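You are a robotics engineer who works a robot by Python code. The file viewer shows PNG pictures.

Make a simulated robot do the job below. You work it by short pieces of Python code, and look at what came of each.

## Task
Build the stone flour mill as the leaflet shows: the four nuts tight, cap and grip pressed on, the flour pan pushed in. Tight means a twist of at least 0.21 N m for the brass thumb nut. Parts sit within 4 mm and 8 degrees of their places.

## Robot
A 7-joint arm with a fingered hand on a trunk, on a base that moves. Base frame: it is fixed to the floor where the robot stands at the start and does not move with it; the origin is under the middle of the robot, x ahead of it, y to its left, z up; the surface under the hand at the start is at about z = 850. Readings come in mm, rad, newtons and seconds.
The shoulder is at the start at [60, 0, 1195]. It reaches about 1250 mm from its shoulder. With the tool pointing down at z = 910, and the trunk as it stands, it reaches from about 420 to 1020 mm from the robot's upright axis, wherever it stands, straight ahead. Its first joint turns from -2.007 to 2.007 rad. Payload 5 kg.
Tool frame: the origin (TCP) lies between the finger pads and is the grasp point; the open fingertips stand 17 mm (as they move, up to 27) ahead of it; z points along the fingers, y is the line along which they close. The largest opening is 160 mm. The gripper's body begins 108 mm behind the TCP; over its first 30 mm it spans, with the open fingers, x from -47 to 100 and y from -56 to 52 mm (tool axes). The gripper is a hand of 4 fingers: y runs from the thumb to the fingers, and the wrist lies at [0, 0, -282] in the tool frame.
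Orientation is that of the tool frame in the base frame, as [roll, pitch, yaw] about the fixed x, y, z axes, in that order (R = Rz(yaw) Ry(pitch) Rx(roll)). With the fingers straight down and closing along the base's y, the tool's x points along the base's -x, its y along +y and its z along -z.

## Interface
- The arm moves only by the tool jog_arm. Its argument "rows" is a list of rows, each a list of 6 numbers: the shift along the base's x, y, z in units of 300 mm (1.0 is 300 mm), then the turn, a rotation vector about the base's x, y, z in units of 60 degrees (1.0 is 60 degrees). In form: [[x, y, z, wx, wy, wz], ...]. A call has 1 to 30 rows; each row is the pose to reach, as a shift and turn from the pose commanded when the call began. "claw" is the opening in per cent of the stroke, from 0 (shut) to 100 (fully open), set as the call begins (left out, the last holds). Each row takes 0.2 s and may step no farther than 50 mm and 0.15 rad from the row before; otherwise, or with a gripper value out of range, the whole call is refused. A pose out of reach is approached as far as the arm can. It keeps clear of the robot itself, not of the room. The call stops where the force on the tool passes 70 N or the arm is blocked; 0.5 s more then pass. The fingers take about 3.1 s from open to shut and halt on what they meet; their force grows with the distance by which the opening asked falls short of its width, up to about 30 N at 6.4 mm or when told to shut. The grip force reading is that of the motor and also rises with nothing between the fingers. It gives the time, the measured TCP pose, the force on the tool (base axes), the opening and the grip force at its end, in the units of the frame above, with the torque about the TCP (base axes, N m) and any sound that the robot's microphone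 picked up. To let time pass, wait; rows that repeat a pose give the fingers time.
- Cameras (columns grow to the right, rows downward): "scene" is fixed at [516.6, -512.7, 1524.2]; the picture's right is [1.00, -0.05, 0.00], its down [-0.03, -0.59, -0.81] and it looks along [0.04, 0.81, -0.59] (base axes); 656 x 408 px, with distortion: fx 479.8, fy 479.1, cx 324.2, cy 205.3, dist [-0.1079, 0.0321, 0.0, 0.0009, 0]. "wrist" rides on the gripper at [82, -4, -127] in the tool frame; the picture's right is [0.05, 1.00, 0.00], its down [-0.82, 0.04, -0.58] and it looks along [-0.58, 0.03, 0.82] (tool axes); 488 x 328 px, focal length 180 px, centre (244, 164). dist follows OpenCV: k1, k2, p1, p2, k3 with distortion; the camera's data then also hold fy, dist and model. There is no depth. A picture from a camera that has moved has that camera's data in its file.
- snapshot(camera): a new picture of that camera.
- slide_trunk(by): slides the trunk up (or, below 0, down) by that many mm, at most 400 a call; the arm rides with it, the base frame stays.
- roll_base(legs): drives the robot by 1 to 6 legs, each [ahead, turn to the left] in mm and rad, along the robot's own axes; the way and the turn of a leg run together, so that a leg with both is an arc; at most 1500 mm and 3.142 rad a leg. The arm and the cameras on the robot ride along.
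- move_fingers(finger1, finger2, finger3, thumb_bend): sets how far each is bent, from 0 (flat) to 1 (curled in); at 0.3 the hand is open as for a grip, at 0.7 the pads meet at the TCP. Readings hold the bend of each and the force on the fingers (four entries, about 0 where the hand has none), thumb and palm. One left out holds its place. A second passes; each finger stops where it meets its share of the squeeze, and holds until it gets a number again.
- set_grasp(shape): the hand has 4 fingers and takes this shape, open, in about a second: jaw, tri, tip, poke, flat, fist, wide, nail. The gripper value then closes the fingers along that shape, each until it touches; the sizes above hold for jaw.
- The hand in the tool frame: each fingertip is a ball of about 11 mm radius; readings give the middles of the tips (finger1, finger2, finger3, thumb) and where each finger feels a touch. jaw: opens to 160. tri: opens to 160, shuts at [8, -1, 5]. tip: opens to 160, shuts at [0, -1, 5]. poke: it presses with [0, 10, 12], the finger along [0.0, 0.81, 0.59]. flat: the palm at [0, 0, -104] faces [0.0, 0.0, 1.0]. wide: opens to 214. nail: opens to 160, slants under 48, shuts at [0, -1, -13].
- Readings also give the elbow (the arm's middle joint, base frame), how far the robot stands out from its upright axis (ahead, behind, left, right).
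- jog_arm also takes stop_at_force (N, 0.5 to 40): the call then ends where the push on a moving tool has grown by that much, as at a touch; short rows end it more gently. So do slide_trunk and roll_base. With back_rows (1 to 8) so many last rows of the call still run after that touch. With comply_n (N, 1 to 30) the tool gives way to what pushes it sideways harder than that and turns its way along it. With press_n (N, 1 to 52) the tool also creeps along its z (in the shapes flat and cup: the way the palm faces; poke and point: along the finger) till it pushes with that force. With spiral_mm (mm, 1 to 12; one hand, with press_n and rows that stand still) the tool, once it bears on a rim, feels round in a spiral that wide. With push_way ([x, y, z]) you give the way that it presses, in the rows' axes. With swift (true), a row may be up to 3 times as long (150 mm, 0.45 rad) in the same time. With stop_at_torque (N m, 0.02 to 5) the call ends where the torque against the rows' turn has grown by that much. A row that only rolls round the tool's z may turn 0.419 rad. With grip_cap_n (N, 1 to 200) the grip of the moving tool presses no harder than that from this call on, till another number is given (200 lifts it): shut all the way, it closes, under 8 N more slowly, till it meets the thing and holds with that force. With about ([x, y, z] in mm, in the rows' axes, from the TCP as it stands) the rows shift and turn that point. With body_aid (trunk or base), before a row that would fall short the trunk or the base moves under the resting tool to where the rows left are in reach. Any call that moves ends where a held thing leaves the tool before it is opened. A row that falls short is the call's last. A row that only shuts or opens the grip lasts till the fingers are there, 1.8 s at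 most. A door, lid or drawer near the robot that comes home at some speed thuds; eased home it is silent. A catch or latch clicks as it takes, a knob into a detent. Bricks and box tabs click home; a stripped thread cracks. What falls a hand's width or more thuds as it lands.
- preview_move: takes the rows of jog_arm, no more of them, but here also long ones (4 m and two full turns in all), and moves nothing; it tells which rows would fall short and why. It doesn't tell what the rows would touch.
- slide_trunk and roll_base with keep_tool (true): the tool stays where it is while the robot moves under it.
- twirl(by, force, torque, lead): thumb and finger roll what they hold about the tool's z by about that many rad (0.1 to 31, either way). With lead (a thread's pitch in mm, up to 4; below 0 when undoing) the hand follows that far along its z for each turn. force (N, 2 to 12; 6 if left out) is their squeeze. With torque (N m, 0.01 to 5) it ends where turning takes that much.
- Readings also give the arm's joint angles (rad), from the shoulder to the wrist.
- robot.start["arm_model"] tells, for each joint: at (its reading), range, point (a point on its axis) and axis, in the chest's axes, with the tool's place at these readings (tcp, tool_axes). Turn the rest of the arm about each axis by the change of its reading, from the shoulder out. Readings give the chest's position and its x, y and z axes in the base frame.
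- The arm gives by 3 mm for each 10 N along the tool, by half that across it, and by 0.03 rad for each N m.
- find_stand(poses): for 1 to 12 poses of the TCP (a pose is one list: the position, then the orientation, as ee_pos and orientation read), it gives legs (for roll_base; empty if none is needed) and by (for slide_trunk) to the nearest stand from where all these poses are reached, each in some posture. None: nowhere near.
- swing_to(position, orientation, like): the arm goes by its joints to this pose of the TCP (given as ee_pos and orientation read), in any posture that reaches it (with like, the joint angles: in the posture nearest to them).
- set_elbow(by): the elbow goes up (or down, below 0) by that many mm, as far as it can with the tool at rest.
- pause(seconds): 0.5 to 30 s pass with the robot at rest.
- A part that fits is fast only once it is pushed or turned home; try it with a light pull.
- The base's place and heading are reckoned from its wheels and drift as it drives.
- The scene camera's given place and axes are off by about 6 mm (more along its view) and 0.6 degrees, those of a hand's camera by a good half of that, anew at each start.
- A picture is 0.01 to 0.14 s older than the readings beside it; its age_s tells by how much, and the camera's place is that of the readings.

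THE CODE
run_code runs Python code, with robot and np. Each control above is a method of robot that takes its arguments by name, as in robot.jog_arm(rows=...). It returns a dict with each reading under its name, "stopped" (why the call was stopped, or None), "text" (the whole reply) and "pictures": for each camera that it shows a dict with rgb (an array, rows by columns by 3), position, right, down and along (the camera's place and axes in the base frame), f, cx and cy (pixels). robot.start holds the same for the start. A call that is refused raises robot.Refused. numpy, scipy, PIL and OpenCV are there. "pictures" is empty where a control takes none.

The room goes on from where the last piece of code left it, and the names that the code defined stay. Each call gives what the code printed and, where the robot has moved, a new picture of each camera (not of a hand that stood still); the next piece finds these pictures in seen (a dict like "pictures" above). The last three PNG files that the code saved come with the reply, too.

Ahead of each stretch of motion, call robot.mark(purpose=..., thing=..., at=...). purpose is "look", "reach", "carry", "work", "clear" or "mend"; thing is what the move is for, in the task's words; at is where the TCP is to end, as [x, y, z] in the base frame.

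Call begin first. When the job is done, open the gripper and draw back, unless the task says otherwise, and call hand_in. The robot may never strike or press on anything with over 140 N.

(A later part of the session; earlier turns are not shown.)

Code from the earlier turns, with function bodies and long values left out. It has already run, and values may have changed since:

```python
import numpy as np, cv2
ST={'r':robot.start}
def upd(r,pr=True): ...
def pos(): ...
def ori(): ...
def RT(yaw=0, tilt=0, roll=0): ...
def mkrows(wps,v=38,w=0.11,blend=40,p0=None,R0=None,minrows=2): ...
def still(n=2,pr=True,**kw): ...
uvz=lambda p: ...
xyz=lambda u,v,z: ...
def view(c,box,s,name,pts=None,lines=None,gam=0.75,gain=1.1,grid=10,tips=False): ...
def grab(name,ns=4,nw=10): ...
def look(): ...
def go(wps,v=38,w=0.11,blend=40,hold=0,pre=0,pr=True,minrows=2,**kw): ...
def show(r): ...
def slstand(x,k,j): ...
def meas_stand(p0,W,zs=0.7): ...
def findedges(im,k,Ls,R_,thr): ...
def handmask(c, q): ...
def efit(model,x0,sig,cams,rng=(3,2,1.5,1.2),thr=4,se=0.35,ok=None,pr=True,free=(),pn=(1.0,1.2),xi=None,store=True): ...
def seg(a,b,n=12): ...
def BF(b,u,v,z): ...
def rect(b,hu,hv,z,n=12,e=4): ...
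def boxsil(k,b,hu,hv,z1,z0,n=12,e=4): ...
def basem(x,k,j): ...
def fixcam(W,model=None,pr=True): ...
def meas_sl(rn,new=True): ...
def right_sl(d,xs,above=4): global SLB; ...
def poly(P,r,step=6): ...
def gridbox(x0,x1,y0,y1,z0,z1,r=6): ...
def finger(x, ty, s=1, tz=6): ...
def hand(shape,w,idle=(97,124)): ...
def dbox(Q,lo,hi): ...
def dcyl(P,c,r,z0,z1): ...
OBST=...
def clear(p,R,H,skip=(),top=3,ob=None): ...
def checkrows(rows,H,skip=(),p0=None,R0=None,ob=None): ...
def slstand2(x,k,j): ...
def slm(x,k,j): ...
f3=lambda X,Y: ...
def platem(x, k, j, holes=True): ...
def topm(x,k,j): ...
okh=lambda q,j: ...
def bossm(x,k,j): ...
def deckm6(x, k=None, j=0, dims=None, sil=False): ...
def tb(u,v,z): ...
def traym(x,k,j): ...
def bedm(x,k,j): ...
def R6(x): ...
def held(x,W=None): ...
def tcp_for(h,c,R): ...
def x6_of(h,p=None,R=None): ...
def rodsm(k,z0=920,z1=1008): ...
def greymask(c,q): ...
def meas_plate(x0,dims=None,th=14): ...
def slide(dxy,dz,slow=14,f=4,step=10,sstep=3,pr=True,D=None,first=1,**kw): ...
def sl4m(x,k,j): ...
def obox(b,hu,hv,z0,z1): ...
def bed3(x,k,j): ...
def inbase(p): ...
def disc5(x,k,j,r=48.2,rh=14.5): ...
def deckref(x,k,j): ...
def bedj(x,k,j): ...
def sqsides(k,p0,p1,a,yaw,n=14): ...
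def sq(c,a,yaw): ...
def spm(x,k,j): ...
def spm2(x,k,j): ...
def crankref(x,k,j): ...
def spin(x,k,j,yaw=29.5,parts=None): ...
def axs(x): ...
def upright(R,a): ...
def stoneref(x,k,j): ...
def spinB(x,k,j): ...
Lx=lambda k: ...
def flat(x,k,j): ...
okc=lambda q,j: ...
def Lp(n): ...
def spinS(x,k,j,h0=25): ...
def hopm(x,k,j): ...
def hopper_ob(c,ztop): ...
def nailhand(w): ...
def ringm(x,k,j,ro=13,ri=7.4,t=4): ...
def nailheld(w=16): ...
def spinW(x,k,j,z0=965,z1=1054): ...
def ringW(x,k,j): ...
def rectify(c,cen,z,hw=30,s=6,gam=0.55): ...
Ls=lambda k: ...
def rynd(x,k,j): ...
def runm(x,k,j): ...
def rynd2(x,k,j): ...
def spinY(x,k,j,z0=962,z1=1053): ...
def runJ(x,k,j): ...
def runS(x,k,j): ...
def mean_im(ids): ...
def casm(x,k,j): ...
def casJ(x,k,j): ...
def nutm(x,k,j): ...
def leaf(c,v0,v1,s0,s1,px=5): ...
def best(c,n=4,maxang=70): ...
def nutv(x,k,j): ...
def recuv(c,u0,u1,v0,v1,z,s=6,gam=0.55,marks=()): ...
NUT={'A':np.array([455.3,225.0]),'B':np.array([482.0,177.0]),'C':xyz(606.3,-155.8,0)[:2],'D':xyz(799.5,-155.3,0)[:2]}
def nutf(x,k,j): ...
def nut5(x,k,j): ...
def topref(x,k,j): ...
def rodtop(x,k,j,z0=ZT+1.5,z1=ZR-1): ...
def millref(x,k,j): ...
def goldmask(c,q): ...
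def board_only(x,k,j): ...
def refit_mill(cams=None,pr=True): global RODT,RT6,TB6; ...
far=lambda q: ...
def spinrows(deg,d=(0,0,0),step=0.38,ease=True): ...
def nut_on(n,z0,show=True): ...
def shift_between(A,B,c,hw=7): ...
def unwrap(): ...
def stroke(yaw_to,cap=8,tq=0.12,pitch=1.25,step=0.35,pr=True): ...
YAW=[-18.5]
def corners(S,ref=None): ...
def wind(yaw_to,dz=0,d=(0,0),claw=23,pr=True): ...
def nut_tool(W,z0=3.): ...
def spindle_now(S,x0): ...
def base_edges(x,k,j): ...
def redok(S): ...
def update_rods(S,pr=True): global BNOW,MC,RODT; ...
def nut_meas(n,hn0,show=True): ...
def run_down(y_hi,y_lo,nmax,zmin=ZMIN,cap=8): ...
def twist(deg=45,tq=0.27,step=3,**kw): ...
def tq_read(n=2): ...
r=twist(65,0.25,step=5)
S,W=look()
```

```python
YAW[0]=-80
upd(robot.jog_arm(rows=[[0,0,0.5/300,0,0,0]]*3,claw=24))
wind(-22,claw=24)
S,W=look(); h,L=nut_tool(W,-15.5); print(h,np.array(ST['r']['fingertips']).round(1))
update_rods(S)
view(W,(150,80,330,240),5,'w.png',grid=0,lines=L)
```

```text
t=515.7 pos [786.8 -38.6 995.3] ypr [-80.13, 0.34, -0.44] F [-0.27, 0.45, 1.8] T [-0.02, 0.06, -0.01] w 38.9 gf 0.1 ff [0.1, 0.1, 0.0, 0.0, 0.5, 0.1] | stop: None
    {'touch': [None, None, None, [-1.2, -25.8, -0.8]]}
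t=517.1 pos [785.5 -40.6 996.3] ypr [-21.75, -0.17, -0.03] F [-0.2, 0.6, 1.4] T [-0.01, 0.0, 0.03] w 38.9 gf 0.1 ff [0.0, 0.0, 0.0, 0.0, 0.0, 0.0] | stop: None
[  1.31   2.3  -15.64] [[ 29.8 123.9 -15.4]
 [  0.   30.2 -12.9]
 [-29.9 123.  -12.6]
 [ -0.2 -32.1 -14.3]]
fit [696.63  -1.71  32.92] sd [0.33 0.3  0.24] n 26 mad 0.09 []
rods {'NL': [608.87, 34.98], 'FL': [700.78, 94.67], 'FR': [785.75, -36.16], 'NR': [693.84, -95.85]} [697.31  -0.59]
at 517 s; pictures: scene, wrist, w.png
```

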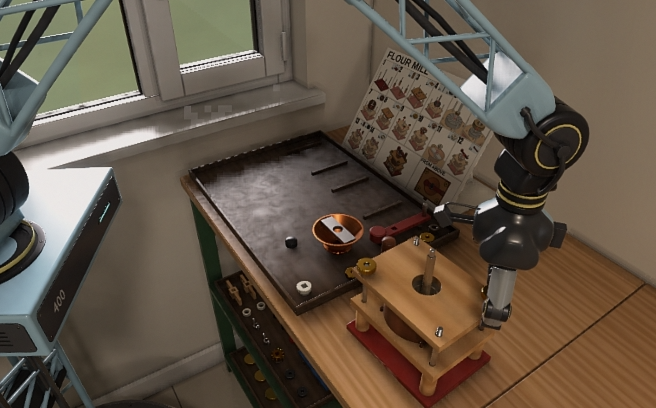

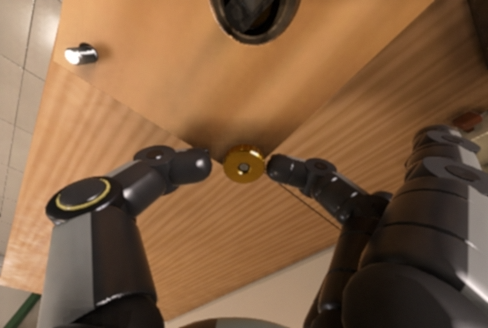

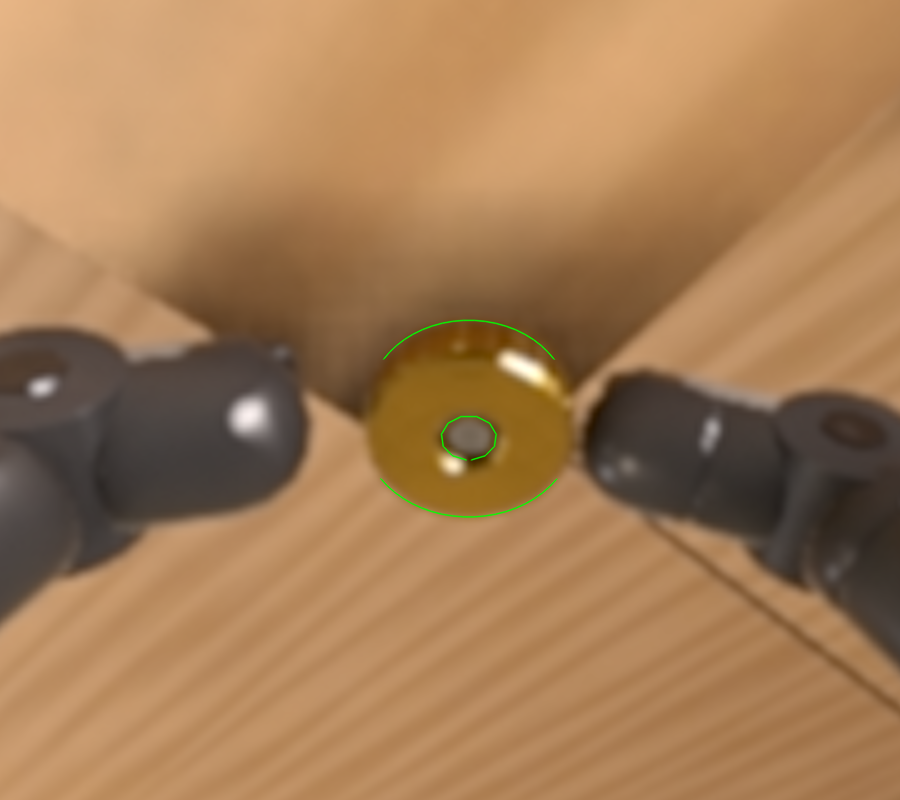

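```python
import inspect
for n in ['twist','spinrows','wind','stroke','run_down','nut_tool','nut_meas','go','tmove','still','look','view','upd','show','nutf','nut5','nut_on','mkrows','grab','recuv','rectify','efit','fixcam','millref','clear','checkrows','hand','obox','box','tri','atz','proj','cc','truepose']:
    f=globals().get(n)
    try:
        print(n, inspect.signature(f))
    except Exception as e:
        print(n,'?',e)
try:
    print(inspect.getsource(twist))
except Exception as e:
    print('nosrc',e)
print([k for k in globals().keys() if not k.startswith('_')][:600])
S,W=look()
from PIL import Image
Image.fromarray(W['rgb']).resize((976,656)).save('w.png')
Image.fromarray(S['rgb']).resize((1312,816)).save('s.png')
print(pos(),ori())
```

```text
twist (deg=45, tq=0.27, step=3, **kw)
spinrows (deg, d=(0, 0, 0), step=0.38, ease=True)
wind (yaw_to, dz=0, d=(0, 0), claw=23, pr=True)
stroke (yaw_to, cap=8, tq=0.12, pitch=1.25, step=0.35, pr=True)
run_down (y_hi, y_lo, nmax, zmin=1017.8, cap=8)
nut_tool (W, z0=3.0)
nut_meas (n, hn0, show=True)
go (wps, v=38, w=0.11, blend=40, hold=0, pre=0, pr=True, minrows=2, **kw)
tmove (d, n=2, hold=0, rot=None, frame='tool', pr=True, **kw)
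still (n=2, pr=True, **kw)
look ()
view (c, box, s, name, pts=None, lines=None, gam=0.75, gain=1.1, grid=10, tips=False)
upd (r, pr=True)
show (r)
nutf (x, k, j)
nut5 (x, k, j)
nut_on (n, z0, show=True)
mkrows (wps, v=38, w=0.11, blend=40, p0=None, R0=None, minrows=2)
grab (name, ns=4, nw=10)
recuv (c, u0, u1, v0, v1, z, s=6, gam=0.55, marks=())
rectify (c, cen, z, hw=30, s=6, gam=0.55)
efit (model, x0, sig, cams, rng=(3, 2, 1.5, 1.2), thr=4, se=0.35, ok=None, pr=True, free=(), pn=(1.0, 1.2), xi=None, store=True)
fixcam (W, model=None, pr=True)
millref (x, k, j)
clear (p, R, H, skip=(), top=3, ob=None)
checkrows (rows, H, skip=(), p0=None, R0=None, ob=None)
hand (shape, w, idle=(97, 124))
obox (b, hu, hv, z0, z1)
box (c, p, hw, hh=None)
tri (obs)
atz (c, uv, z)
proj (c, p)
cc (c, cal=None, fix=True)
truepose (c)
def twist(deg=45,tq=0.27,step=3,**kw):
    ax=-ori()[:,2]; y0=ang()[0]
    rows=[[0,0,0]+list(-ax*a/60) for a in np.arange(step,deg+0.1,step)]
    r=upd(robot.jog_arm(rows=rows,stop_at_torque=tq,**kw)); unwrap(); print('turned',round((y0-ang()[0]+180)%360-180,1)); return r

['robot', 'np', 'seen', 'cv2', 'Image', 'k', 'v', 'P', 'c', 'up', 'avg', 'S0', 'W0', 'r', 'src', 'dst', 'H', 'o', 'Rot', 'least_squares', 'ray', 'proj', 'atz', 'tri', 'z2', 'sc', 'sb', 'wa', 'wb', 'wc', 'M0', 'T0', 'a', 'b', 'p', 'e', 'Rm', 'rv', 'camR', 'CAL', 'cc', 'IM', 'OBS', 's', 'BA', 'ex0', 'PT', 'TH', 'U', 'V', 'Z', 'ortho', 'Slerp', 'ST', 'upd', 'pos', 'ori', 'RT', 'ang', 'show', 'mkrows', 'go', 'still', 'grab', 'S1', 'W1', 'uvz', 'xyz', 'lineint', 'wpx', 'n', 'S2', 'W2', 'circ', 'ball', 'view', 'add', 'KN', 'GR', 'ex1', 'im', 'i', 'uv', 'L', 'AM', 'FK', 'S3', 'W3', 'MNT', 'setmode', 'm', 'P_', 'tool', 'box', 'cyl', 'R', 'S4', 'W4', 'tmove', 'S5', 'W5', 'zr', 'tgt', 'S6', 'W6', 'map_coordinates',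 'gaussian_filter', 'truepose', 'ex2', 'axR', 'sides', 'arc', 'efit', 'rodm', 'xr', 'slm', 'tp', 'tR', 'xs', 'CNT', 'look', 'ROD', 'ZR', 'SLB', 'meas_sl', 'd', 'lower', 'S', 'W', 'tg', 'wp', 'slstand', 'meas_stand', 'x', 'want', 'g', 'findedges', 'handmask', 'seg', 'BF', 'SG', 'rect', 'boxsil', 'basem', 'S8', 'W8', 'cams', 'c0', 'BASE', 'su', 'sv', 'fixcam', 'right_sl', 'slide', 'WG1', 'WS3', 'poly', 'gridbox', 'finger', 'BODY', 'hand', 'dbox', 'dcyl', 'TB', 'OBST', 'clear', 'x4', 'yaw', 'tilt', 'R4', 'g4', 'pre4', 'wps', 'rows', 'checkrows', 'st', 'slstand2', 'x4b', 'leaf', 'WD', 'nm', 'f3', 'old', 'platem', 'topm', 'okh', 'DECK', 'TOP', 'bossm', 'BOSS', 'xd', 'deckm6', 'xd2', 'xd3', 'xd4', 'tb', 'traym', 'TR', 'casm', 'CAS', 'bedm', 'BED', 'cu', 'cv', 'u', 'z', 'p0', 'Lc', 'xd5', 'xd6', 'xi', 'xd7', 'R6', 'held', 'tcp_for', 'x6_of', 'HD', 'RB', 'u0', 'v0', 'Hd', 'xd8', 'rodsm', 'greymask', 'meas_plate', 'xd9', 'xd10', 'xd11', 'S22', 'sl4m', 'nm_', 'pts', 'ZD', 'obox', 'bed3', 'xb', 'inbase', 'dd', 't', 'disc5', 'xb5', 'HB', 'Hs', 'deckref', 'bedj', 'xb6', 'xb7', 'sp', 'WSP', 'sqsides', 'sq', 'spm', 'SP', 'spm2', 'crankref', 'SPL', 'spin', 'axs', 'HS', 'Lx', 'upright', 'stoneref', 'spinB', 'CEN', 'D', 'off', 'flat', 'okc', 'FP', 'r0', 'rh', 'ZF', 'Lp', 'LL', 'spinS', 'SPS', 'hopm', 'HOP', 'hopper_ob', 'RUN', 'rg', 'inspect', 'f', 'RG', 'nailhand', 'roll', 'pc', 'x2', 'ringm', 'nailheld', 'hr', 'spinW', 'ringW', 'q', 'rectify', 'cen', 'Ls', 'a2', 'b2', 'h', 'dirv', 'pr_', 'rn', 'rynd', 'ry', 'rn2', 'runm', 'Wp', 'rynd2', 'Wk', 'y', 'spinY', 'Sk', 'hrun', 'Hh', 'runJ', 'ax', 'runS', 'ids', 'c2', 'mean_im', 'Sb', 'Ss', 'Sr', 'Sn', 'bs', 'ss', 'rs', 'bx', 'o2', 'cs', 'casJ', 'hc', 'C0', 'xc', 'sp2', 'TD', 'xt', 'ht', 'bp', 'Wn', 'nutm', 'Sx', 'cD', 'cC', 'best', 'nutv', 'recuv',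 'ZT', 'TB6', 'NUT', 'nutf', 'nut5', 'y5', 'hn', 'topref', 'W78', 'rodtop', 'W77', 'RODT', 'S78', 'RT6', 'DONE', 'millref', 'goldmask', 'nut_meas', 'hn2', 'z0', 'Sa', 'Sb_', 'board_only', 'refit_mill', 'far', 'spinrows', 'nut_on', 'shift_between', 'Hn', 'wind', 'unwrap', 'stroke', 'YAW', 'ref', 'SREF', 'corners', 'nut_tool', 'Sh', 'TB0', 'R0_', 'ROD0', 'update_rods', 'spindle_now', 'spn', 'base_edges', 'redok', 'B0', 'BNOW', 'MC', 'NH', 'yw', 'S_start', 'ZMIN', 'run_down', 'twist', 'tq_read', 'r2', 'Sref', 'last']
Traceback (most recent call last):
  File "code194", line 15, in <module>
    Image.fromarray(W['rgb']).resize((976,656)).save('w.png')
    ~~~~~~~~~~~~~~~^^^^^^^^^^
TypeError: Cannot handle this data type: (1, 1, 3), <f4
at 517 s; pictures: none, as the robot has not moved
```

```python
print(OBST.keys())
view(W,(0,0,488,328),2,'w.png',grid=0)
view(S,(0,0,656,408),2,'s.png',grid=0)
```

```text
dict_keys(['sill', 'wall', 'win', 'table', 'tray', 'twN', 'twF', 'twL', 'twR', 'rNL', 'sNL', 'rFL', 'sFL', 'rFR', 'sFR', 'rNR', 'sNR', 'spindle', 'leaf', 'hopper', 'white', 'nutC', 'nutD', 'cap', 'grip', 'board', 'deck', 'casing', 'nNL'])
at 517 s; pictures: w.png, s.png
```

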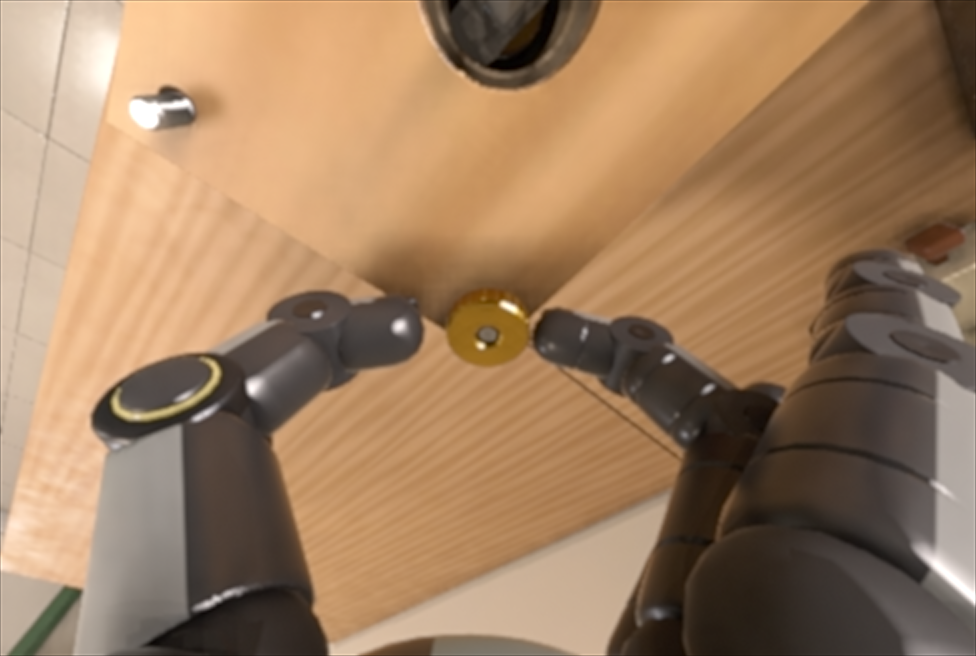

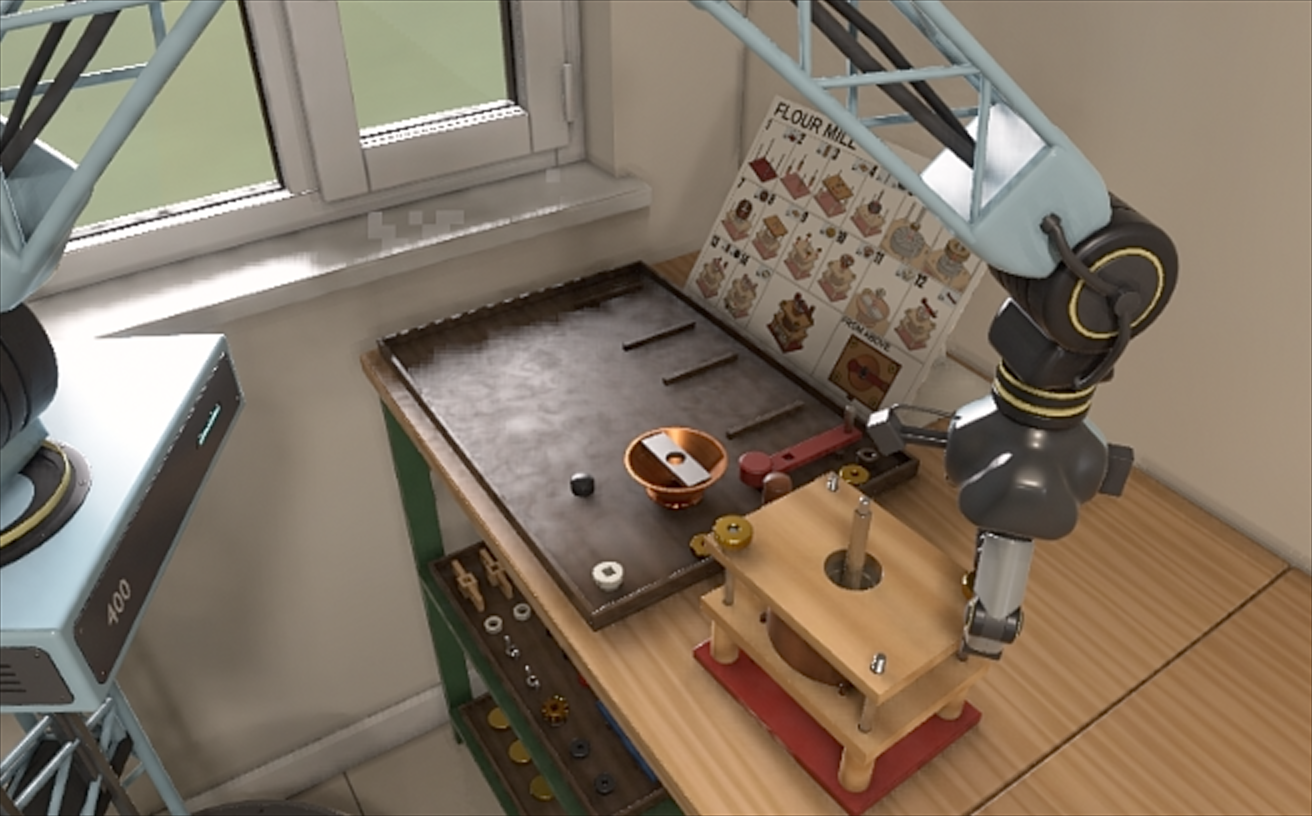

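```python
h,L=nut_tool(W,-15.6); print(h)
d=ori()@np.array([h[0]*0.8,(h[1]+0.7)*0.8,0])
robot.mark(purpose='work',thing='brass thumb nut',at=list(pos()+d))
rows=[list(d/300*0.6)+[0,0,0]]+[list(d/300)+[0,0,0]]*6
r=upd(robot.jog_arm(rows=rows,claw=0,grip_cap_n=30))
print(r['fingertips'],r['bend'])
S,W=look(); h,L=nut_tool(W,-15.6); print(h)
view(W,(150,90,350,230),5,'w.png',grid=0,lines=L)
```

```text
[  1.31   2.34 -15.63]
t=518.9 pos [786.3 -38.6 996.1] ypr [-22.21, 0.0, 0.09] F [0.67, -0.1, 4.32] T [0.09, -0.01, 0.01] w 23.2 gf 0.0 ff [0.0, 0.3, 0.1, 0.0, 0.4, 0.0] | stop: None
    {'touch': [None, [3.3, 16.7, -4.0], None, [0.0, -15.2, -10.2]]}
[[29.8, 123.9, -15.4], [0.4, 24.5, -10.1], [-30.0, 122.1, -12.9], [0.0, -22.2, -12.8]] [0.02, 0.69, 0.03, 0.56]
[ -0.33   1.05 -15.1 ]
at 519 s; pictures: scene, wrist, w.png
```

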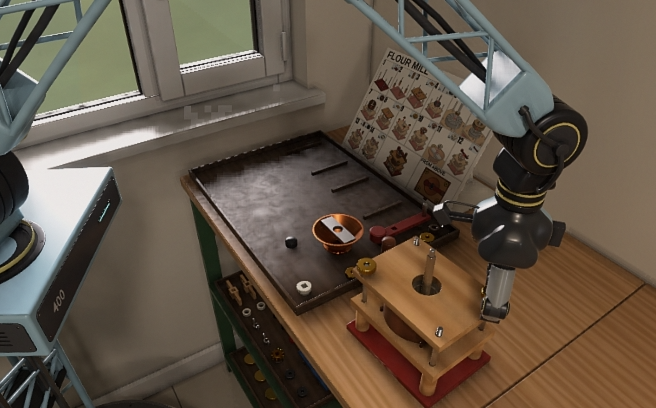

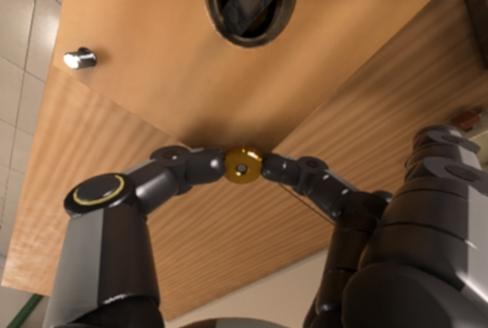

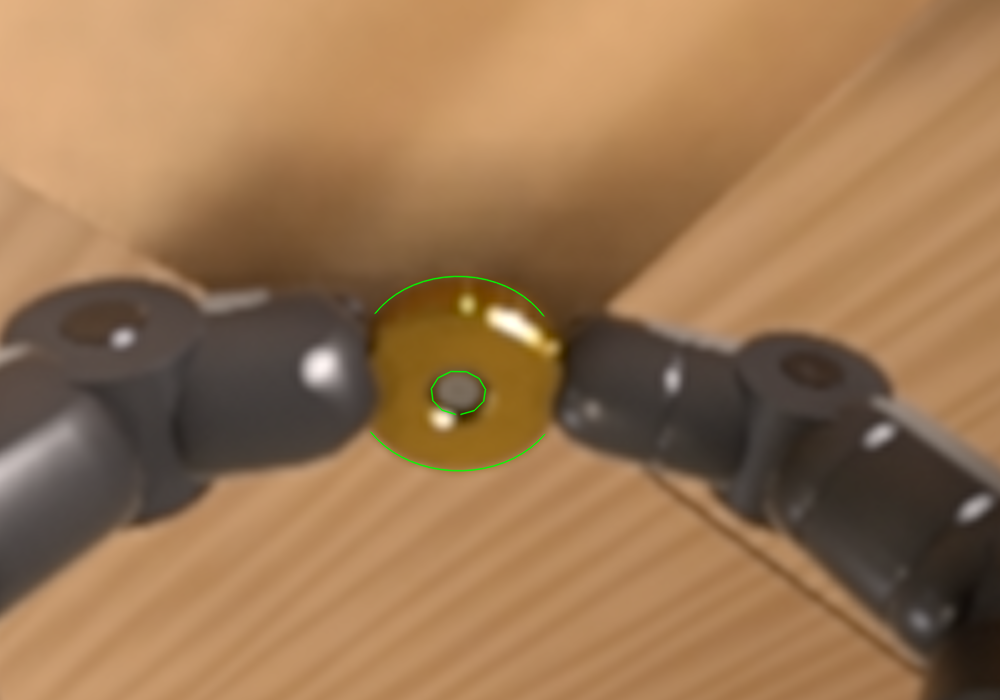

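```python
r=still(6)
print(r['fingertips'],r['bend'])
S,W=look(); h,L=nut_tool(W,-15.6); print(h)
view(W,(150,90,350,230),5,'w.png',grid=0,lines=L)
```

```text
t=520.6 pos [785.7 -37.1 995.7] ypr [-22.21, -0.11, 0.15] F [-0.82, -1.48, 1.7] T [0.01, -0.02, 0.01] w 18.5 gf 30.1 ff [0.1, 25.0, 0.0, 0.0, 25.6, 0.0] | stop: None
    {'touch': [None, [0.1, 15.0, -13.8], None, [0.2, -13.7, -14.3]]}
[[31.2, 98.8, 3.5], [0.2, 19.2, -14.8], [-29.9, 101.8, 1.7], [-0.1, -19.8, -14.9]] [0.25, 0.72, 0.21, 0.57]
[ -0.34  -0.03 -16.1 ]
at 521 s; pictures: scene, wrist, w.png
```

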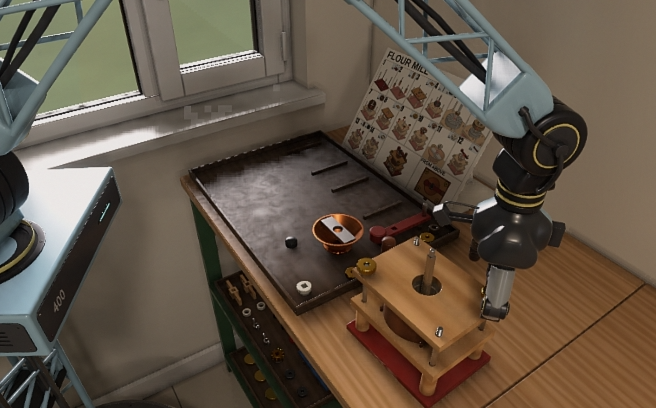

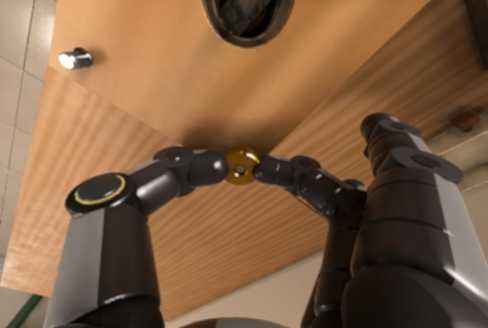

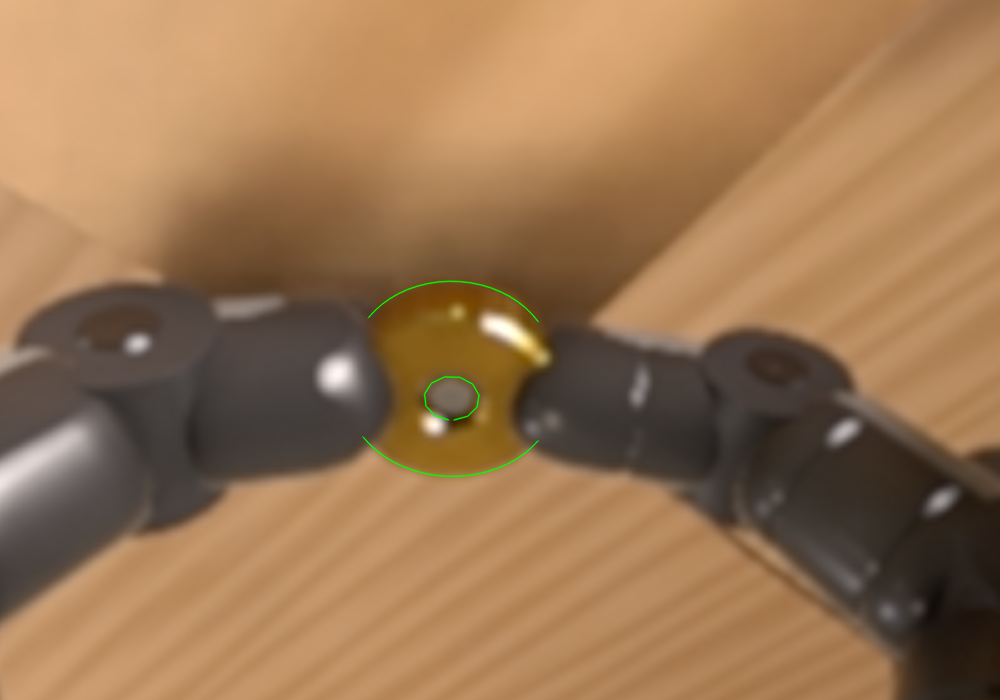

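```python
r=twist(33,0.27,step=3)
print(r['text'])
S,W=look(); h,L=nut_tool(W,-15.6); print(h)
view(W,(150,90,350,230),5,'w.png',grid=0,lines=L)
```

```text
t=524.5 pos [786.5 -36.5 995.3] ypr [-54.18, -0.06, 0.55] F [-4.2, -1.7, 8.0] T [0.01, -0.03, 0.13] w 17.8 gf 30.2 ff [0.0, 0.0, 0.0, 0.0, 0.1, 0.1] | stop: stopped in row 11: the torque grew by the amount asked; the commanded pose is now the measured one
turned 32.0
clock: 524.5
ee_pos: [786.5, -36.5, 995.3]
orientation: [3.132, 0.001, 2.196]
wrist_force: [-4.2, -1.7, 8.0]
ft_torque: [0.01, -0.03, 0.13]
grip_width: 17.8
grip_force: 30.2
shape: nail
bend: [0.27, 0.72, 0.22, 0.57]
finger forces: [0.0, 0.0, 0.0, 0.0, 0.1, 0.1]
fingertips: [[29.2, 94.4, 3.8], [0.2, 19.2, -14.8], [-29.9, 99.8, 2.7], [-0.1, -19.8, -14.9]]
joint angles: [0.143, 0.696, 0.131, 1.607, -0.106, 0.838, -0.597]
elbow: [408.9, -42.9, 1551.5]
joints allow a turn about the tool's z of: [4.363, -2.967]
trunk travel left (down, up): [-550.0, 440.0]
robot x, y, heading: [-3.8, -1.0, -0.002]
stands out: [902.0, 310.0, 350.0, 350.0]
chest position: [-0.4, 0.6, 1195.9]
chest axes: [[1.0, 0.0001, 0.0002], [-0.0001, 1.0, 0.0001], [-0.0002, -0.0001, 1.0]]
stopped in row 11: the torque grew by the amount asked; the commanded pose is now the measured one
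[ -0.89  -0.29 -15.6 ]
at 525 s; pictures: scene, wrist, w.png
```

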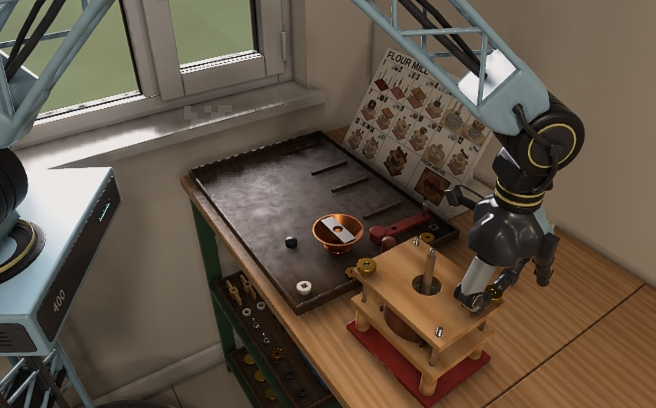

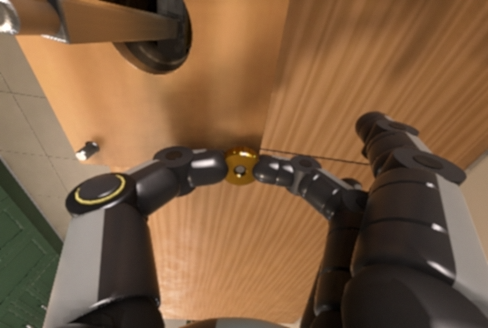

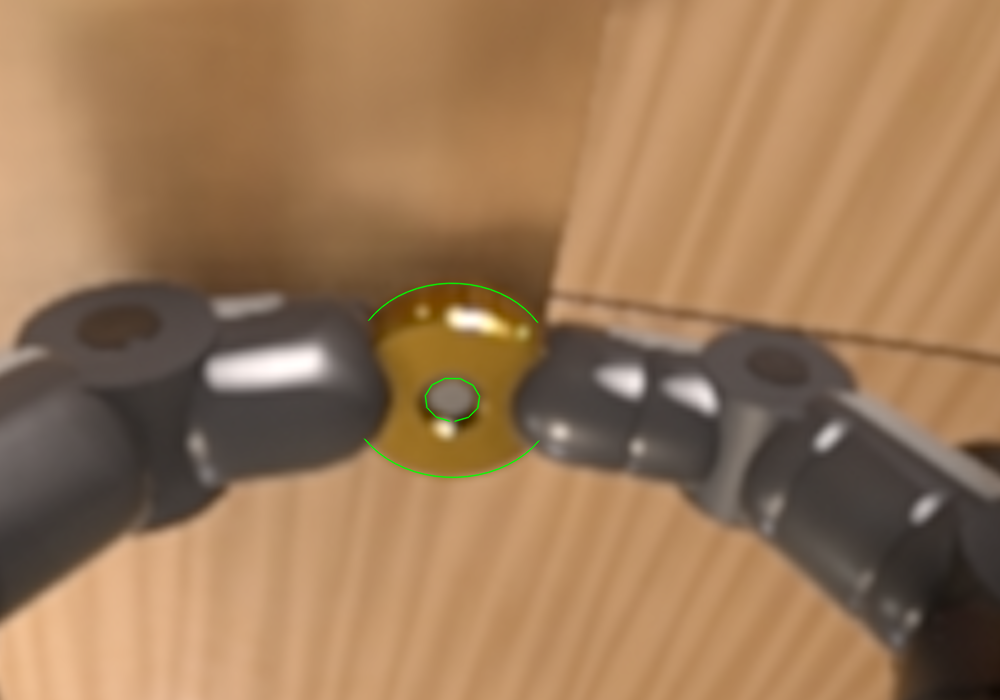

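```python
ax=-ori()[:,2]
rows=[[0,0,0]+list(-ax*a/60) for a in (2,4,6,8,8)]
r=upd(robot.jog_arm(rows=rows,stop_at_torque=0.28)); unwrap()
print(r['fingertips'])
S,W=look(); h,L=nut_tool(W,-15.6); print(h)
view(W,(150,90,350,230),5,'w.png',grid=0,lines=L)
print(corners(S))
```

```text
t=525.8 pos [786.3 -36.4 995.6] ypr [-62.03, 0.23, 0.38] F [-1.6, -1.6, -0.4] T [0.04, -0.02, 0.19] w 17.3 gf 29.7 ff [0.0, 25.9, 0.0, 0.0, 27.7, 0.0] | stop: None
    {'touch': [None, [-0.3, 14.4, -14.1], None, [1.0, -13.6, -14.1]]}
[[29.2, 94.4, 3.8], [0.2, 19.2, -14.8], [-29.9, 99.8, 2.7], [0.5, -19.8, -13.8]]
[ -0.83  -0.09 -16.03]
{'FR': [9.49, 3.72], 'NR': [-0.18, 0.49]}
at 526 s; pictures: scene, wrist, w.png
```

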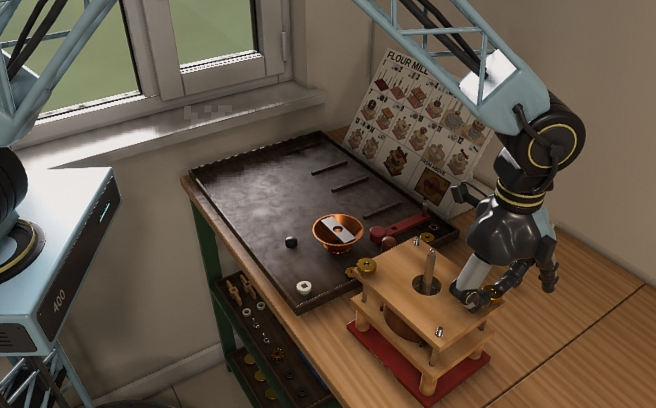

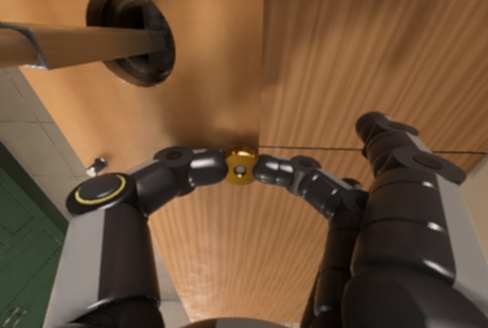

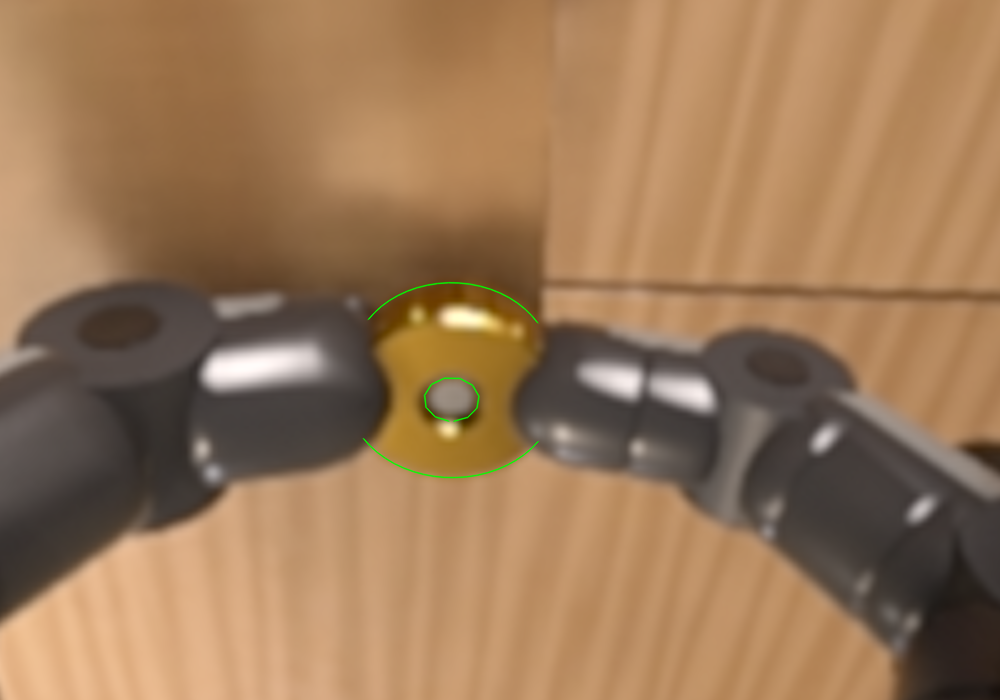

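```python
r=twist(16,0.12,step=2)
print(r['fingertips'])
S,W=look(); h,L=nut_tool(W,-15.6); print(h)
view(W,(150,90,350,230),5,'w.png',grid=0,lines=L)
print(corners(S))
```

```text
t=527.1 pos [786.3 -36.5 995.6] ypr [-66.9, -0.17, 0.44] F [-0.9, 0.3, -0.7] T [0.05, -0.08, 0.34] w 17.3 gf 30.1 ff [0.0, 27.7, 0.0, 0.0, 28.5, 0.1] | stop: stopped in row 4: the torque grew by the amount asked; the commanded pose is now the measured one
    {'touch': [None, [-0.4, 15.4, -13.4], None, [0.6, -14.0, -14.5]]}
turned 4.9
[[29.2, 94.4, 3.8], [0.2, 19.2, -14.8], [-29.9, 99.8, 2.7], [0.5, -19.8, -13.8]]
[ -1.36  -0.08 -15.58]
{'FR': [9.72, 4.06], 'NR': [-0.16, 0.45]}
at 527 s; pictures: scene, wrist, w.png
```

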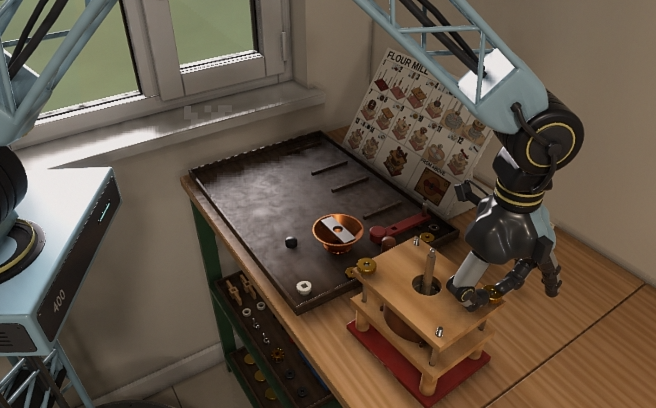

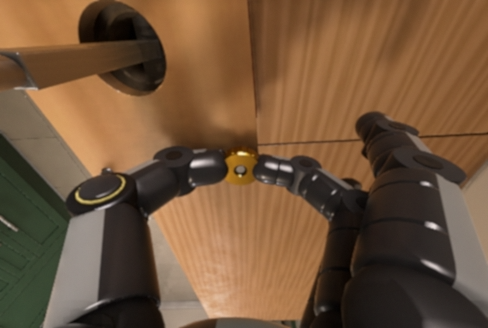

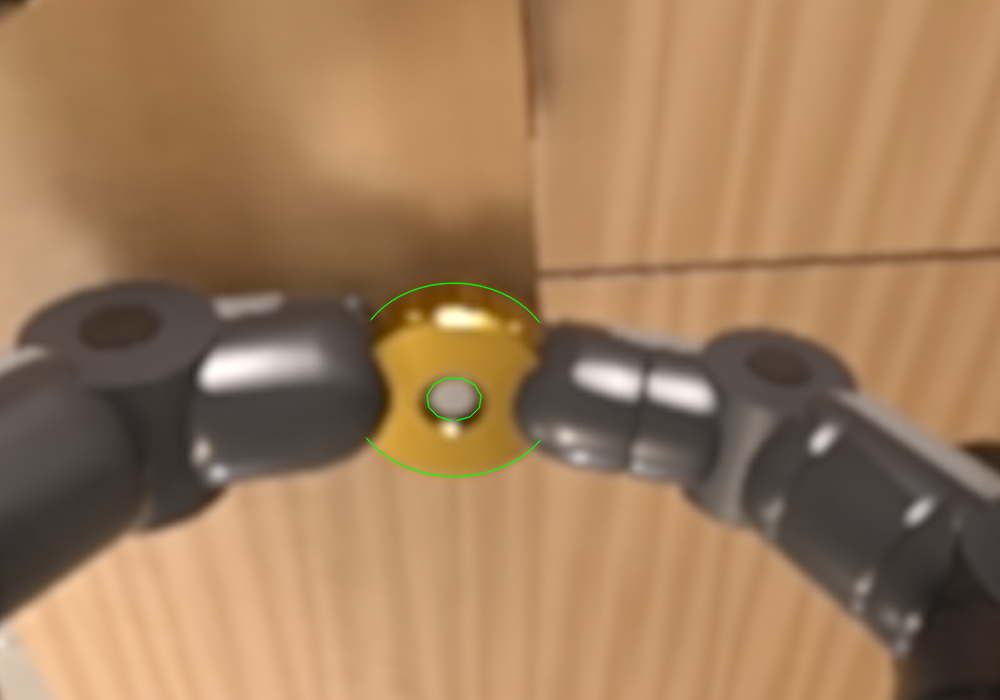

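```python
OBST['nFR']=('c',np.array([786.,-36.4]),15.2,997,1012)
OBST['stand']=('c',xyz(835.5,-137.3,0)[:2],11,860,880)
OBST['crank']=('b',(695,-112,860),(856,-83,879)); OBST['crankwt']=('c',xyz(711,-97,0)[:2],18,860,893); OBST['crankpin']=('c',xyz(840,-97,0)[:2],5,860,912)
OBST['pan']=('b',(935,-295,850),(1065,-170,890))
R1=RT(-68.8)
p1=np.array([800,0,1062.])
rows=[[0]*6]*3+mkrows([(pos()+[0,0,30],ori()),(p1,R1)],v=25,blend=18)
print(checkrows(rows,nailhand(39),skip=('board','nFR','rFR')))
print(clear(p1,R1,hand('tip',160)))
pD=np.r_[NUT['D'],905]
rows2=mkrows([(np.array([815,90,1055.]),R1),(np.r_[NUT['D'],985],R1),(pD,R1)],p0=p1,R0=R1,blend=60)
print(len(rows2),checkrows(rows2[:7],hand('tip',160),p0=p1,R0=R1),checkrows(rows2,hand('tip',50),p0=p1,R0=R1))
for z in (905,877): print(z,clear(np.r_[NUT['D'],z],R1,hand('tip',40),skip=('nutD','tray','table'),top=6))
```

```text
[(15.0, 0, 'casing', [0, -32, -13]), (15.0, 1, 'casing', [0, -32, -13]), (15.0, 2, 'casing', [0, -32, -13])]
[(16.3, 'spindle', [0, -93, 4]), (48.7, 'board', [0, -93, 4]), (60.5, 'casing', [0, -93, 4])]
12 [(7.3, 1, 'spindle', [0, -93, 4]), (10.9, 0, 'spindle', [0, -93, 4]), (14.0, 4, 'rFL', [0, -93, 4])] [(7.5, 11, 'leaf', [30, 124, -14]), (7.7, 10, 'leaf', [30, 124, -14]), (14.0, 9, 'leaf', [30, 124, -14])]
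905 [(7.5, 'leaf', [30, 124, -14]), (11.5, 'stand', [0, 31, 6]), (16.4, 'twR', [0, 31, 6]), (22.7, 'pan', [-30, 124, -14]), (26.9, 'twF', [30, 97, 4]), (28.9, 'grip', [0, -48, -24])]
877 [(0.2, 'twR', [0, 31, 6]), (1.1, 'stand', [0, 31, 6]), (3.6, 'leaf', [30, 97, 4]), (6.2, 'pan', [-30, 124, -14]), (15.2, 'twF', [30, 97, 4]), (15.8, 'grip', [0, -58, -43])]
at 527 s; pictures: none, as the robot has not moved
```

```python
p1=np.array([815,-5,1060.])
robot.mark(purpose='clear',thing='brass thumb nut',at=list(p1))
rows=[[0]*6]*3+mkrows([(pos()+[0,0,32],ori()),(p1,R1)],v=25,blend=16)
r=upd(robot.jog_arm(rows=rows,claw=24))
pD=np.r_[NUT['D'],912]
robot.mark(purpose='reach',thing='brass thumb nut',at=list(np.r_[NUT['D'],877]))
r=upd(robot.set_grasp(shape='tip'))
rows2=mkrows([(np.array([825,95,1055.]),R1),(np.r_[NUT['D'],985],R1),(pD,R1)],blend=60,v=34)
print(len(rows2),checkrows(rows2[:7],hand('tip',160)))
r=upd(robot.jog_arm(rows=rows2,claw=23))
S,W=look()
Image.fromarray(recuv(W,760,880,-195,-100,874,s=8)).save('a.png')
view(W,(0,0,488,328),2,'w.png',grid=0)
```

```text
t=530.5 pos [ 816.    -3.1 1060.5] ypr [-69.08, -0.06, -0.03] F [0.6, -0.3, 0.0] T [0.0, 0.02, 0.03] w 38.8 gf 0.1 ff [0.1, 0.1, 0.0, 0.0, 0.0, 0.0] | stop: None
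t=531.4 pos [ 815.9   -2.8 1059.9] ypr [-69.08, -0.06, 0.03] F [-0.9, -0.9, 0.6] T [0.03, 0.03, -0.03] w 160.1 gf 0.0 ff [0.0, 0.0, 0.0, 0.1, 0.1, 0.0] | stop: None
13 [(18.1, 5, 'rFL', [0, -93, 4]), (19.0, 6, 'board', [0, -93, 4]), (20.0, 1, 'spindle', [0, -93, 4])]
t=534.5 pos [769.9 254.4 913.1] ypr [-69.08, -0.06, -0.03] F [1.0, -0.5, -1.0] T [0.02, 0.01, 0.02] w 38.1 gf 0.0 ff [0.0, 0.0, 0.0, 0.1, 0.0, 0.0] | stop: None
at 534 s; pictures: scene, wrist, a.png, w.png
```

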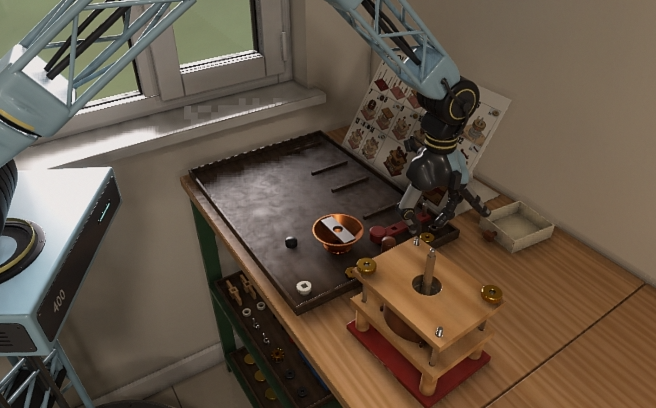

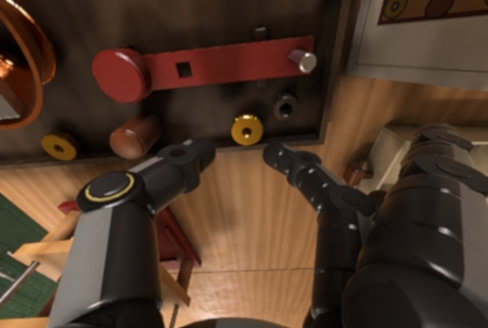

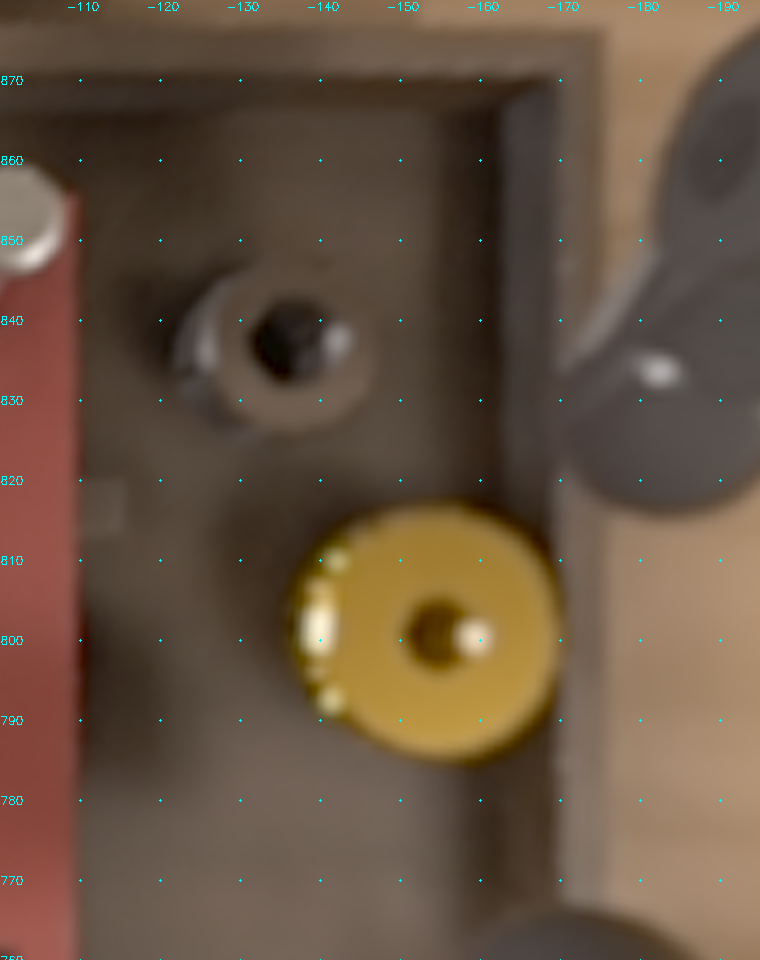

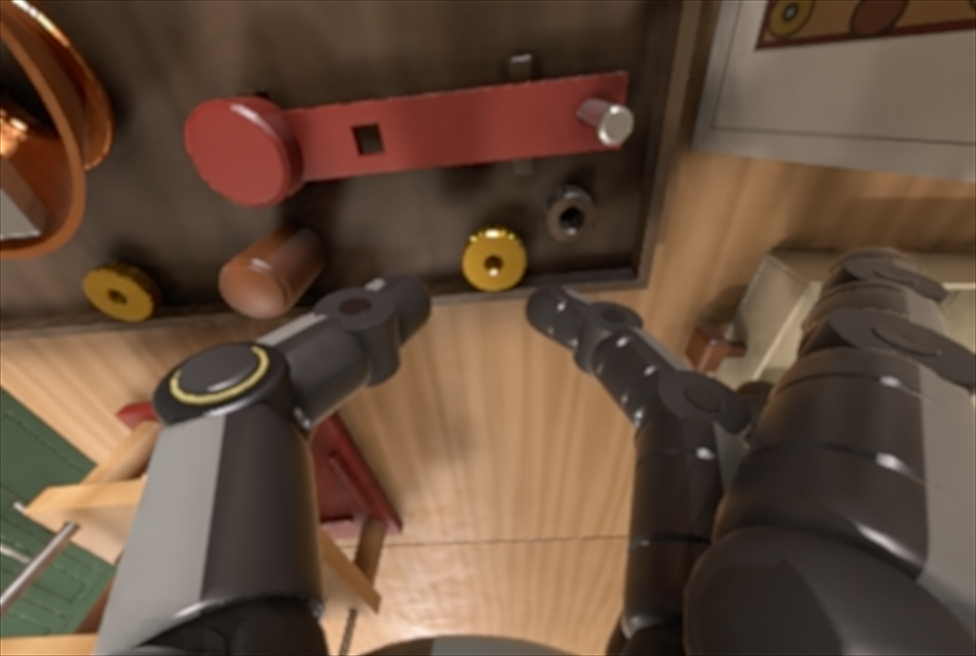

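```python
S,W=grab('D0',16,12)
view(S,(465,190,565,265),11,'a.png',grid=10)
Image.fromarray(recuv(S,890,1090,-330,-150,885,s=5)).save('b.png')
view(W,(330,110,430,210),9,'w.png',grid=10)
x=efit(nutf,[*NUT['D'],875],[3,3,0.5],[W],ok=lambda q,j:None or np.ones(len(q),bool)); print(uvz(x), ori().T@(x-pos()))
```

```text
fit [772.79 260.68 875.09] sd [0.18 0.26 0.47] n 49 mad 0.27 []
[ 800.97 -153.66  875.09] [ 4.87  4.97 38.01]
at 534 s; pictures: a.png, b.png, w.png
```

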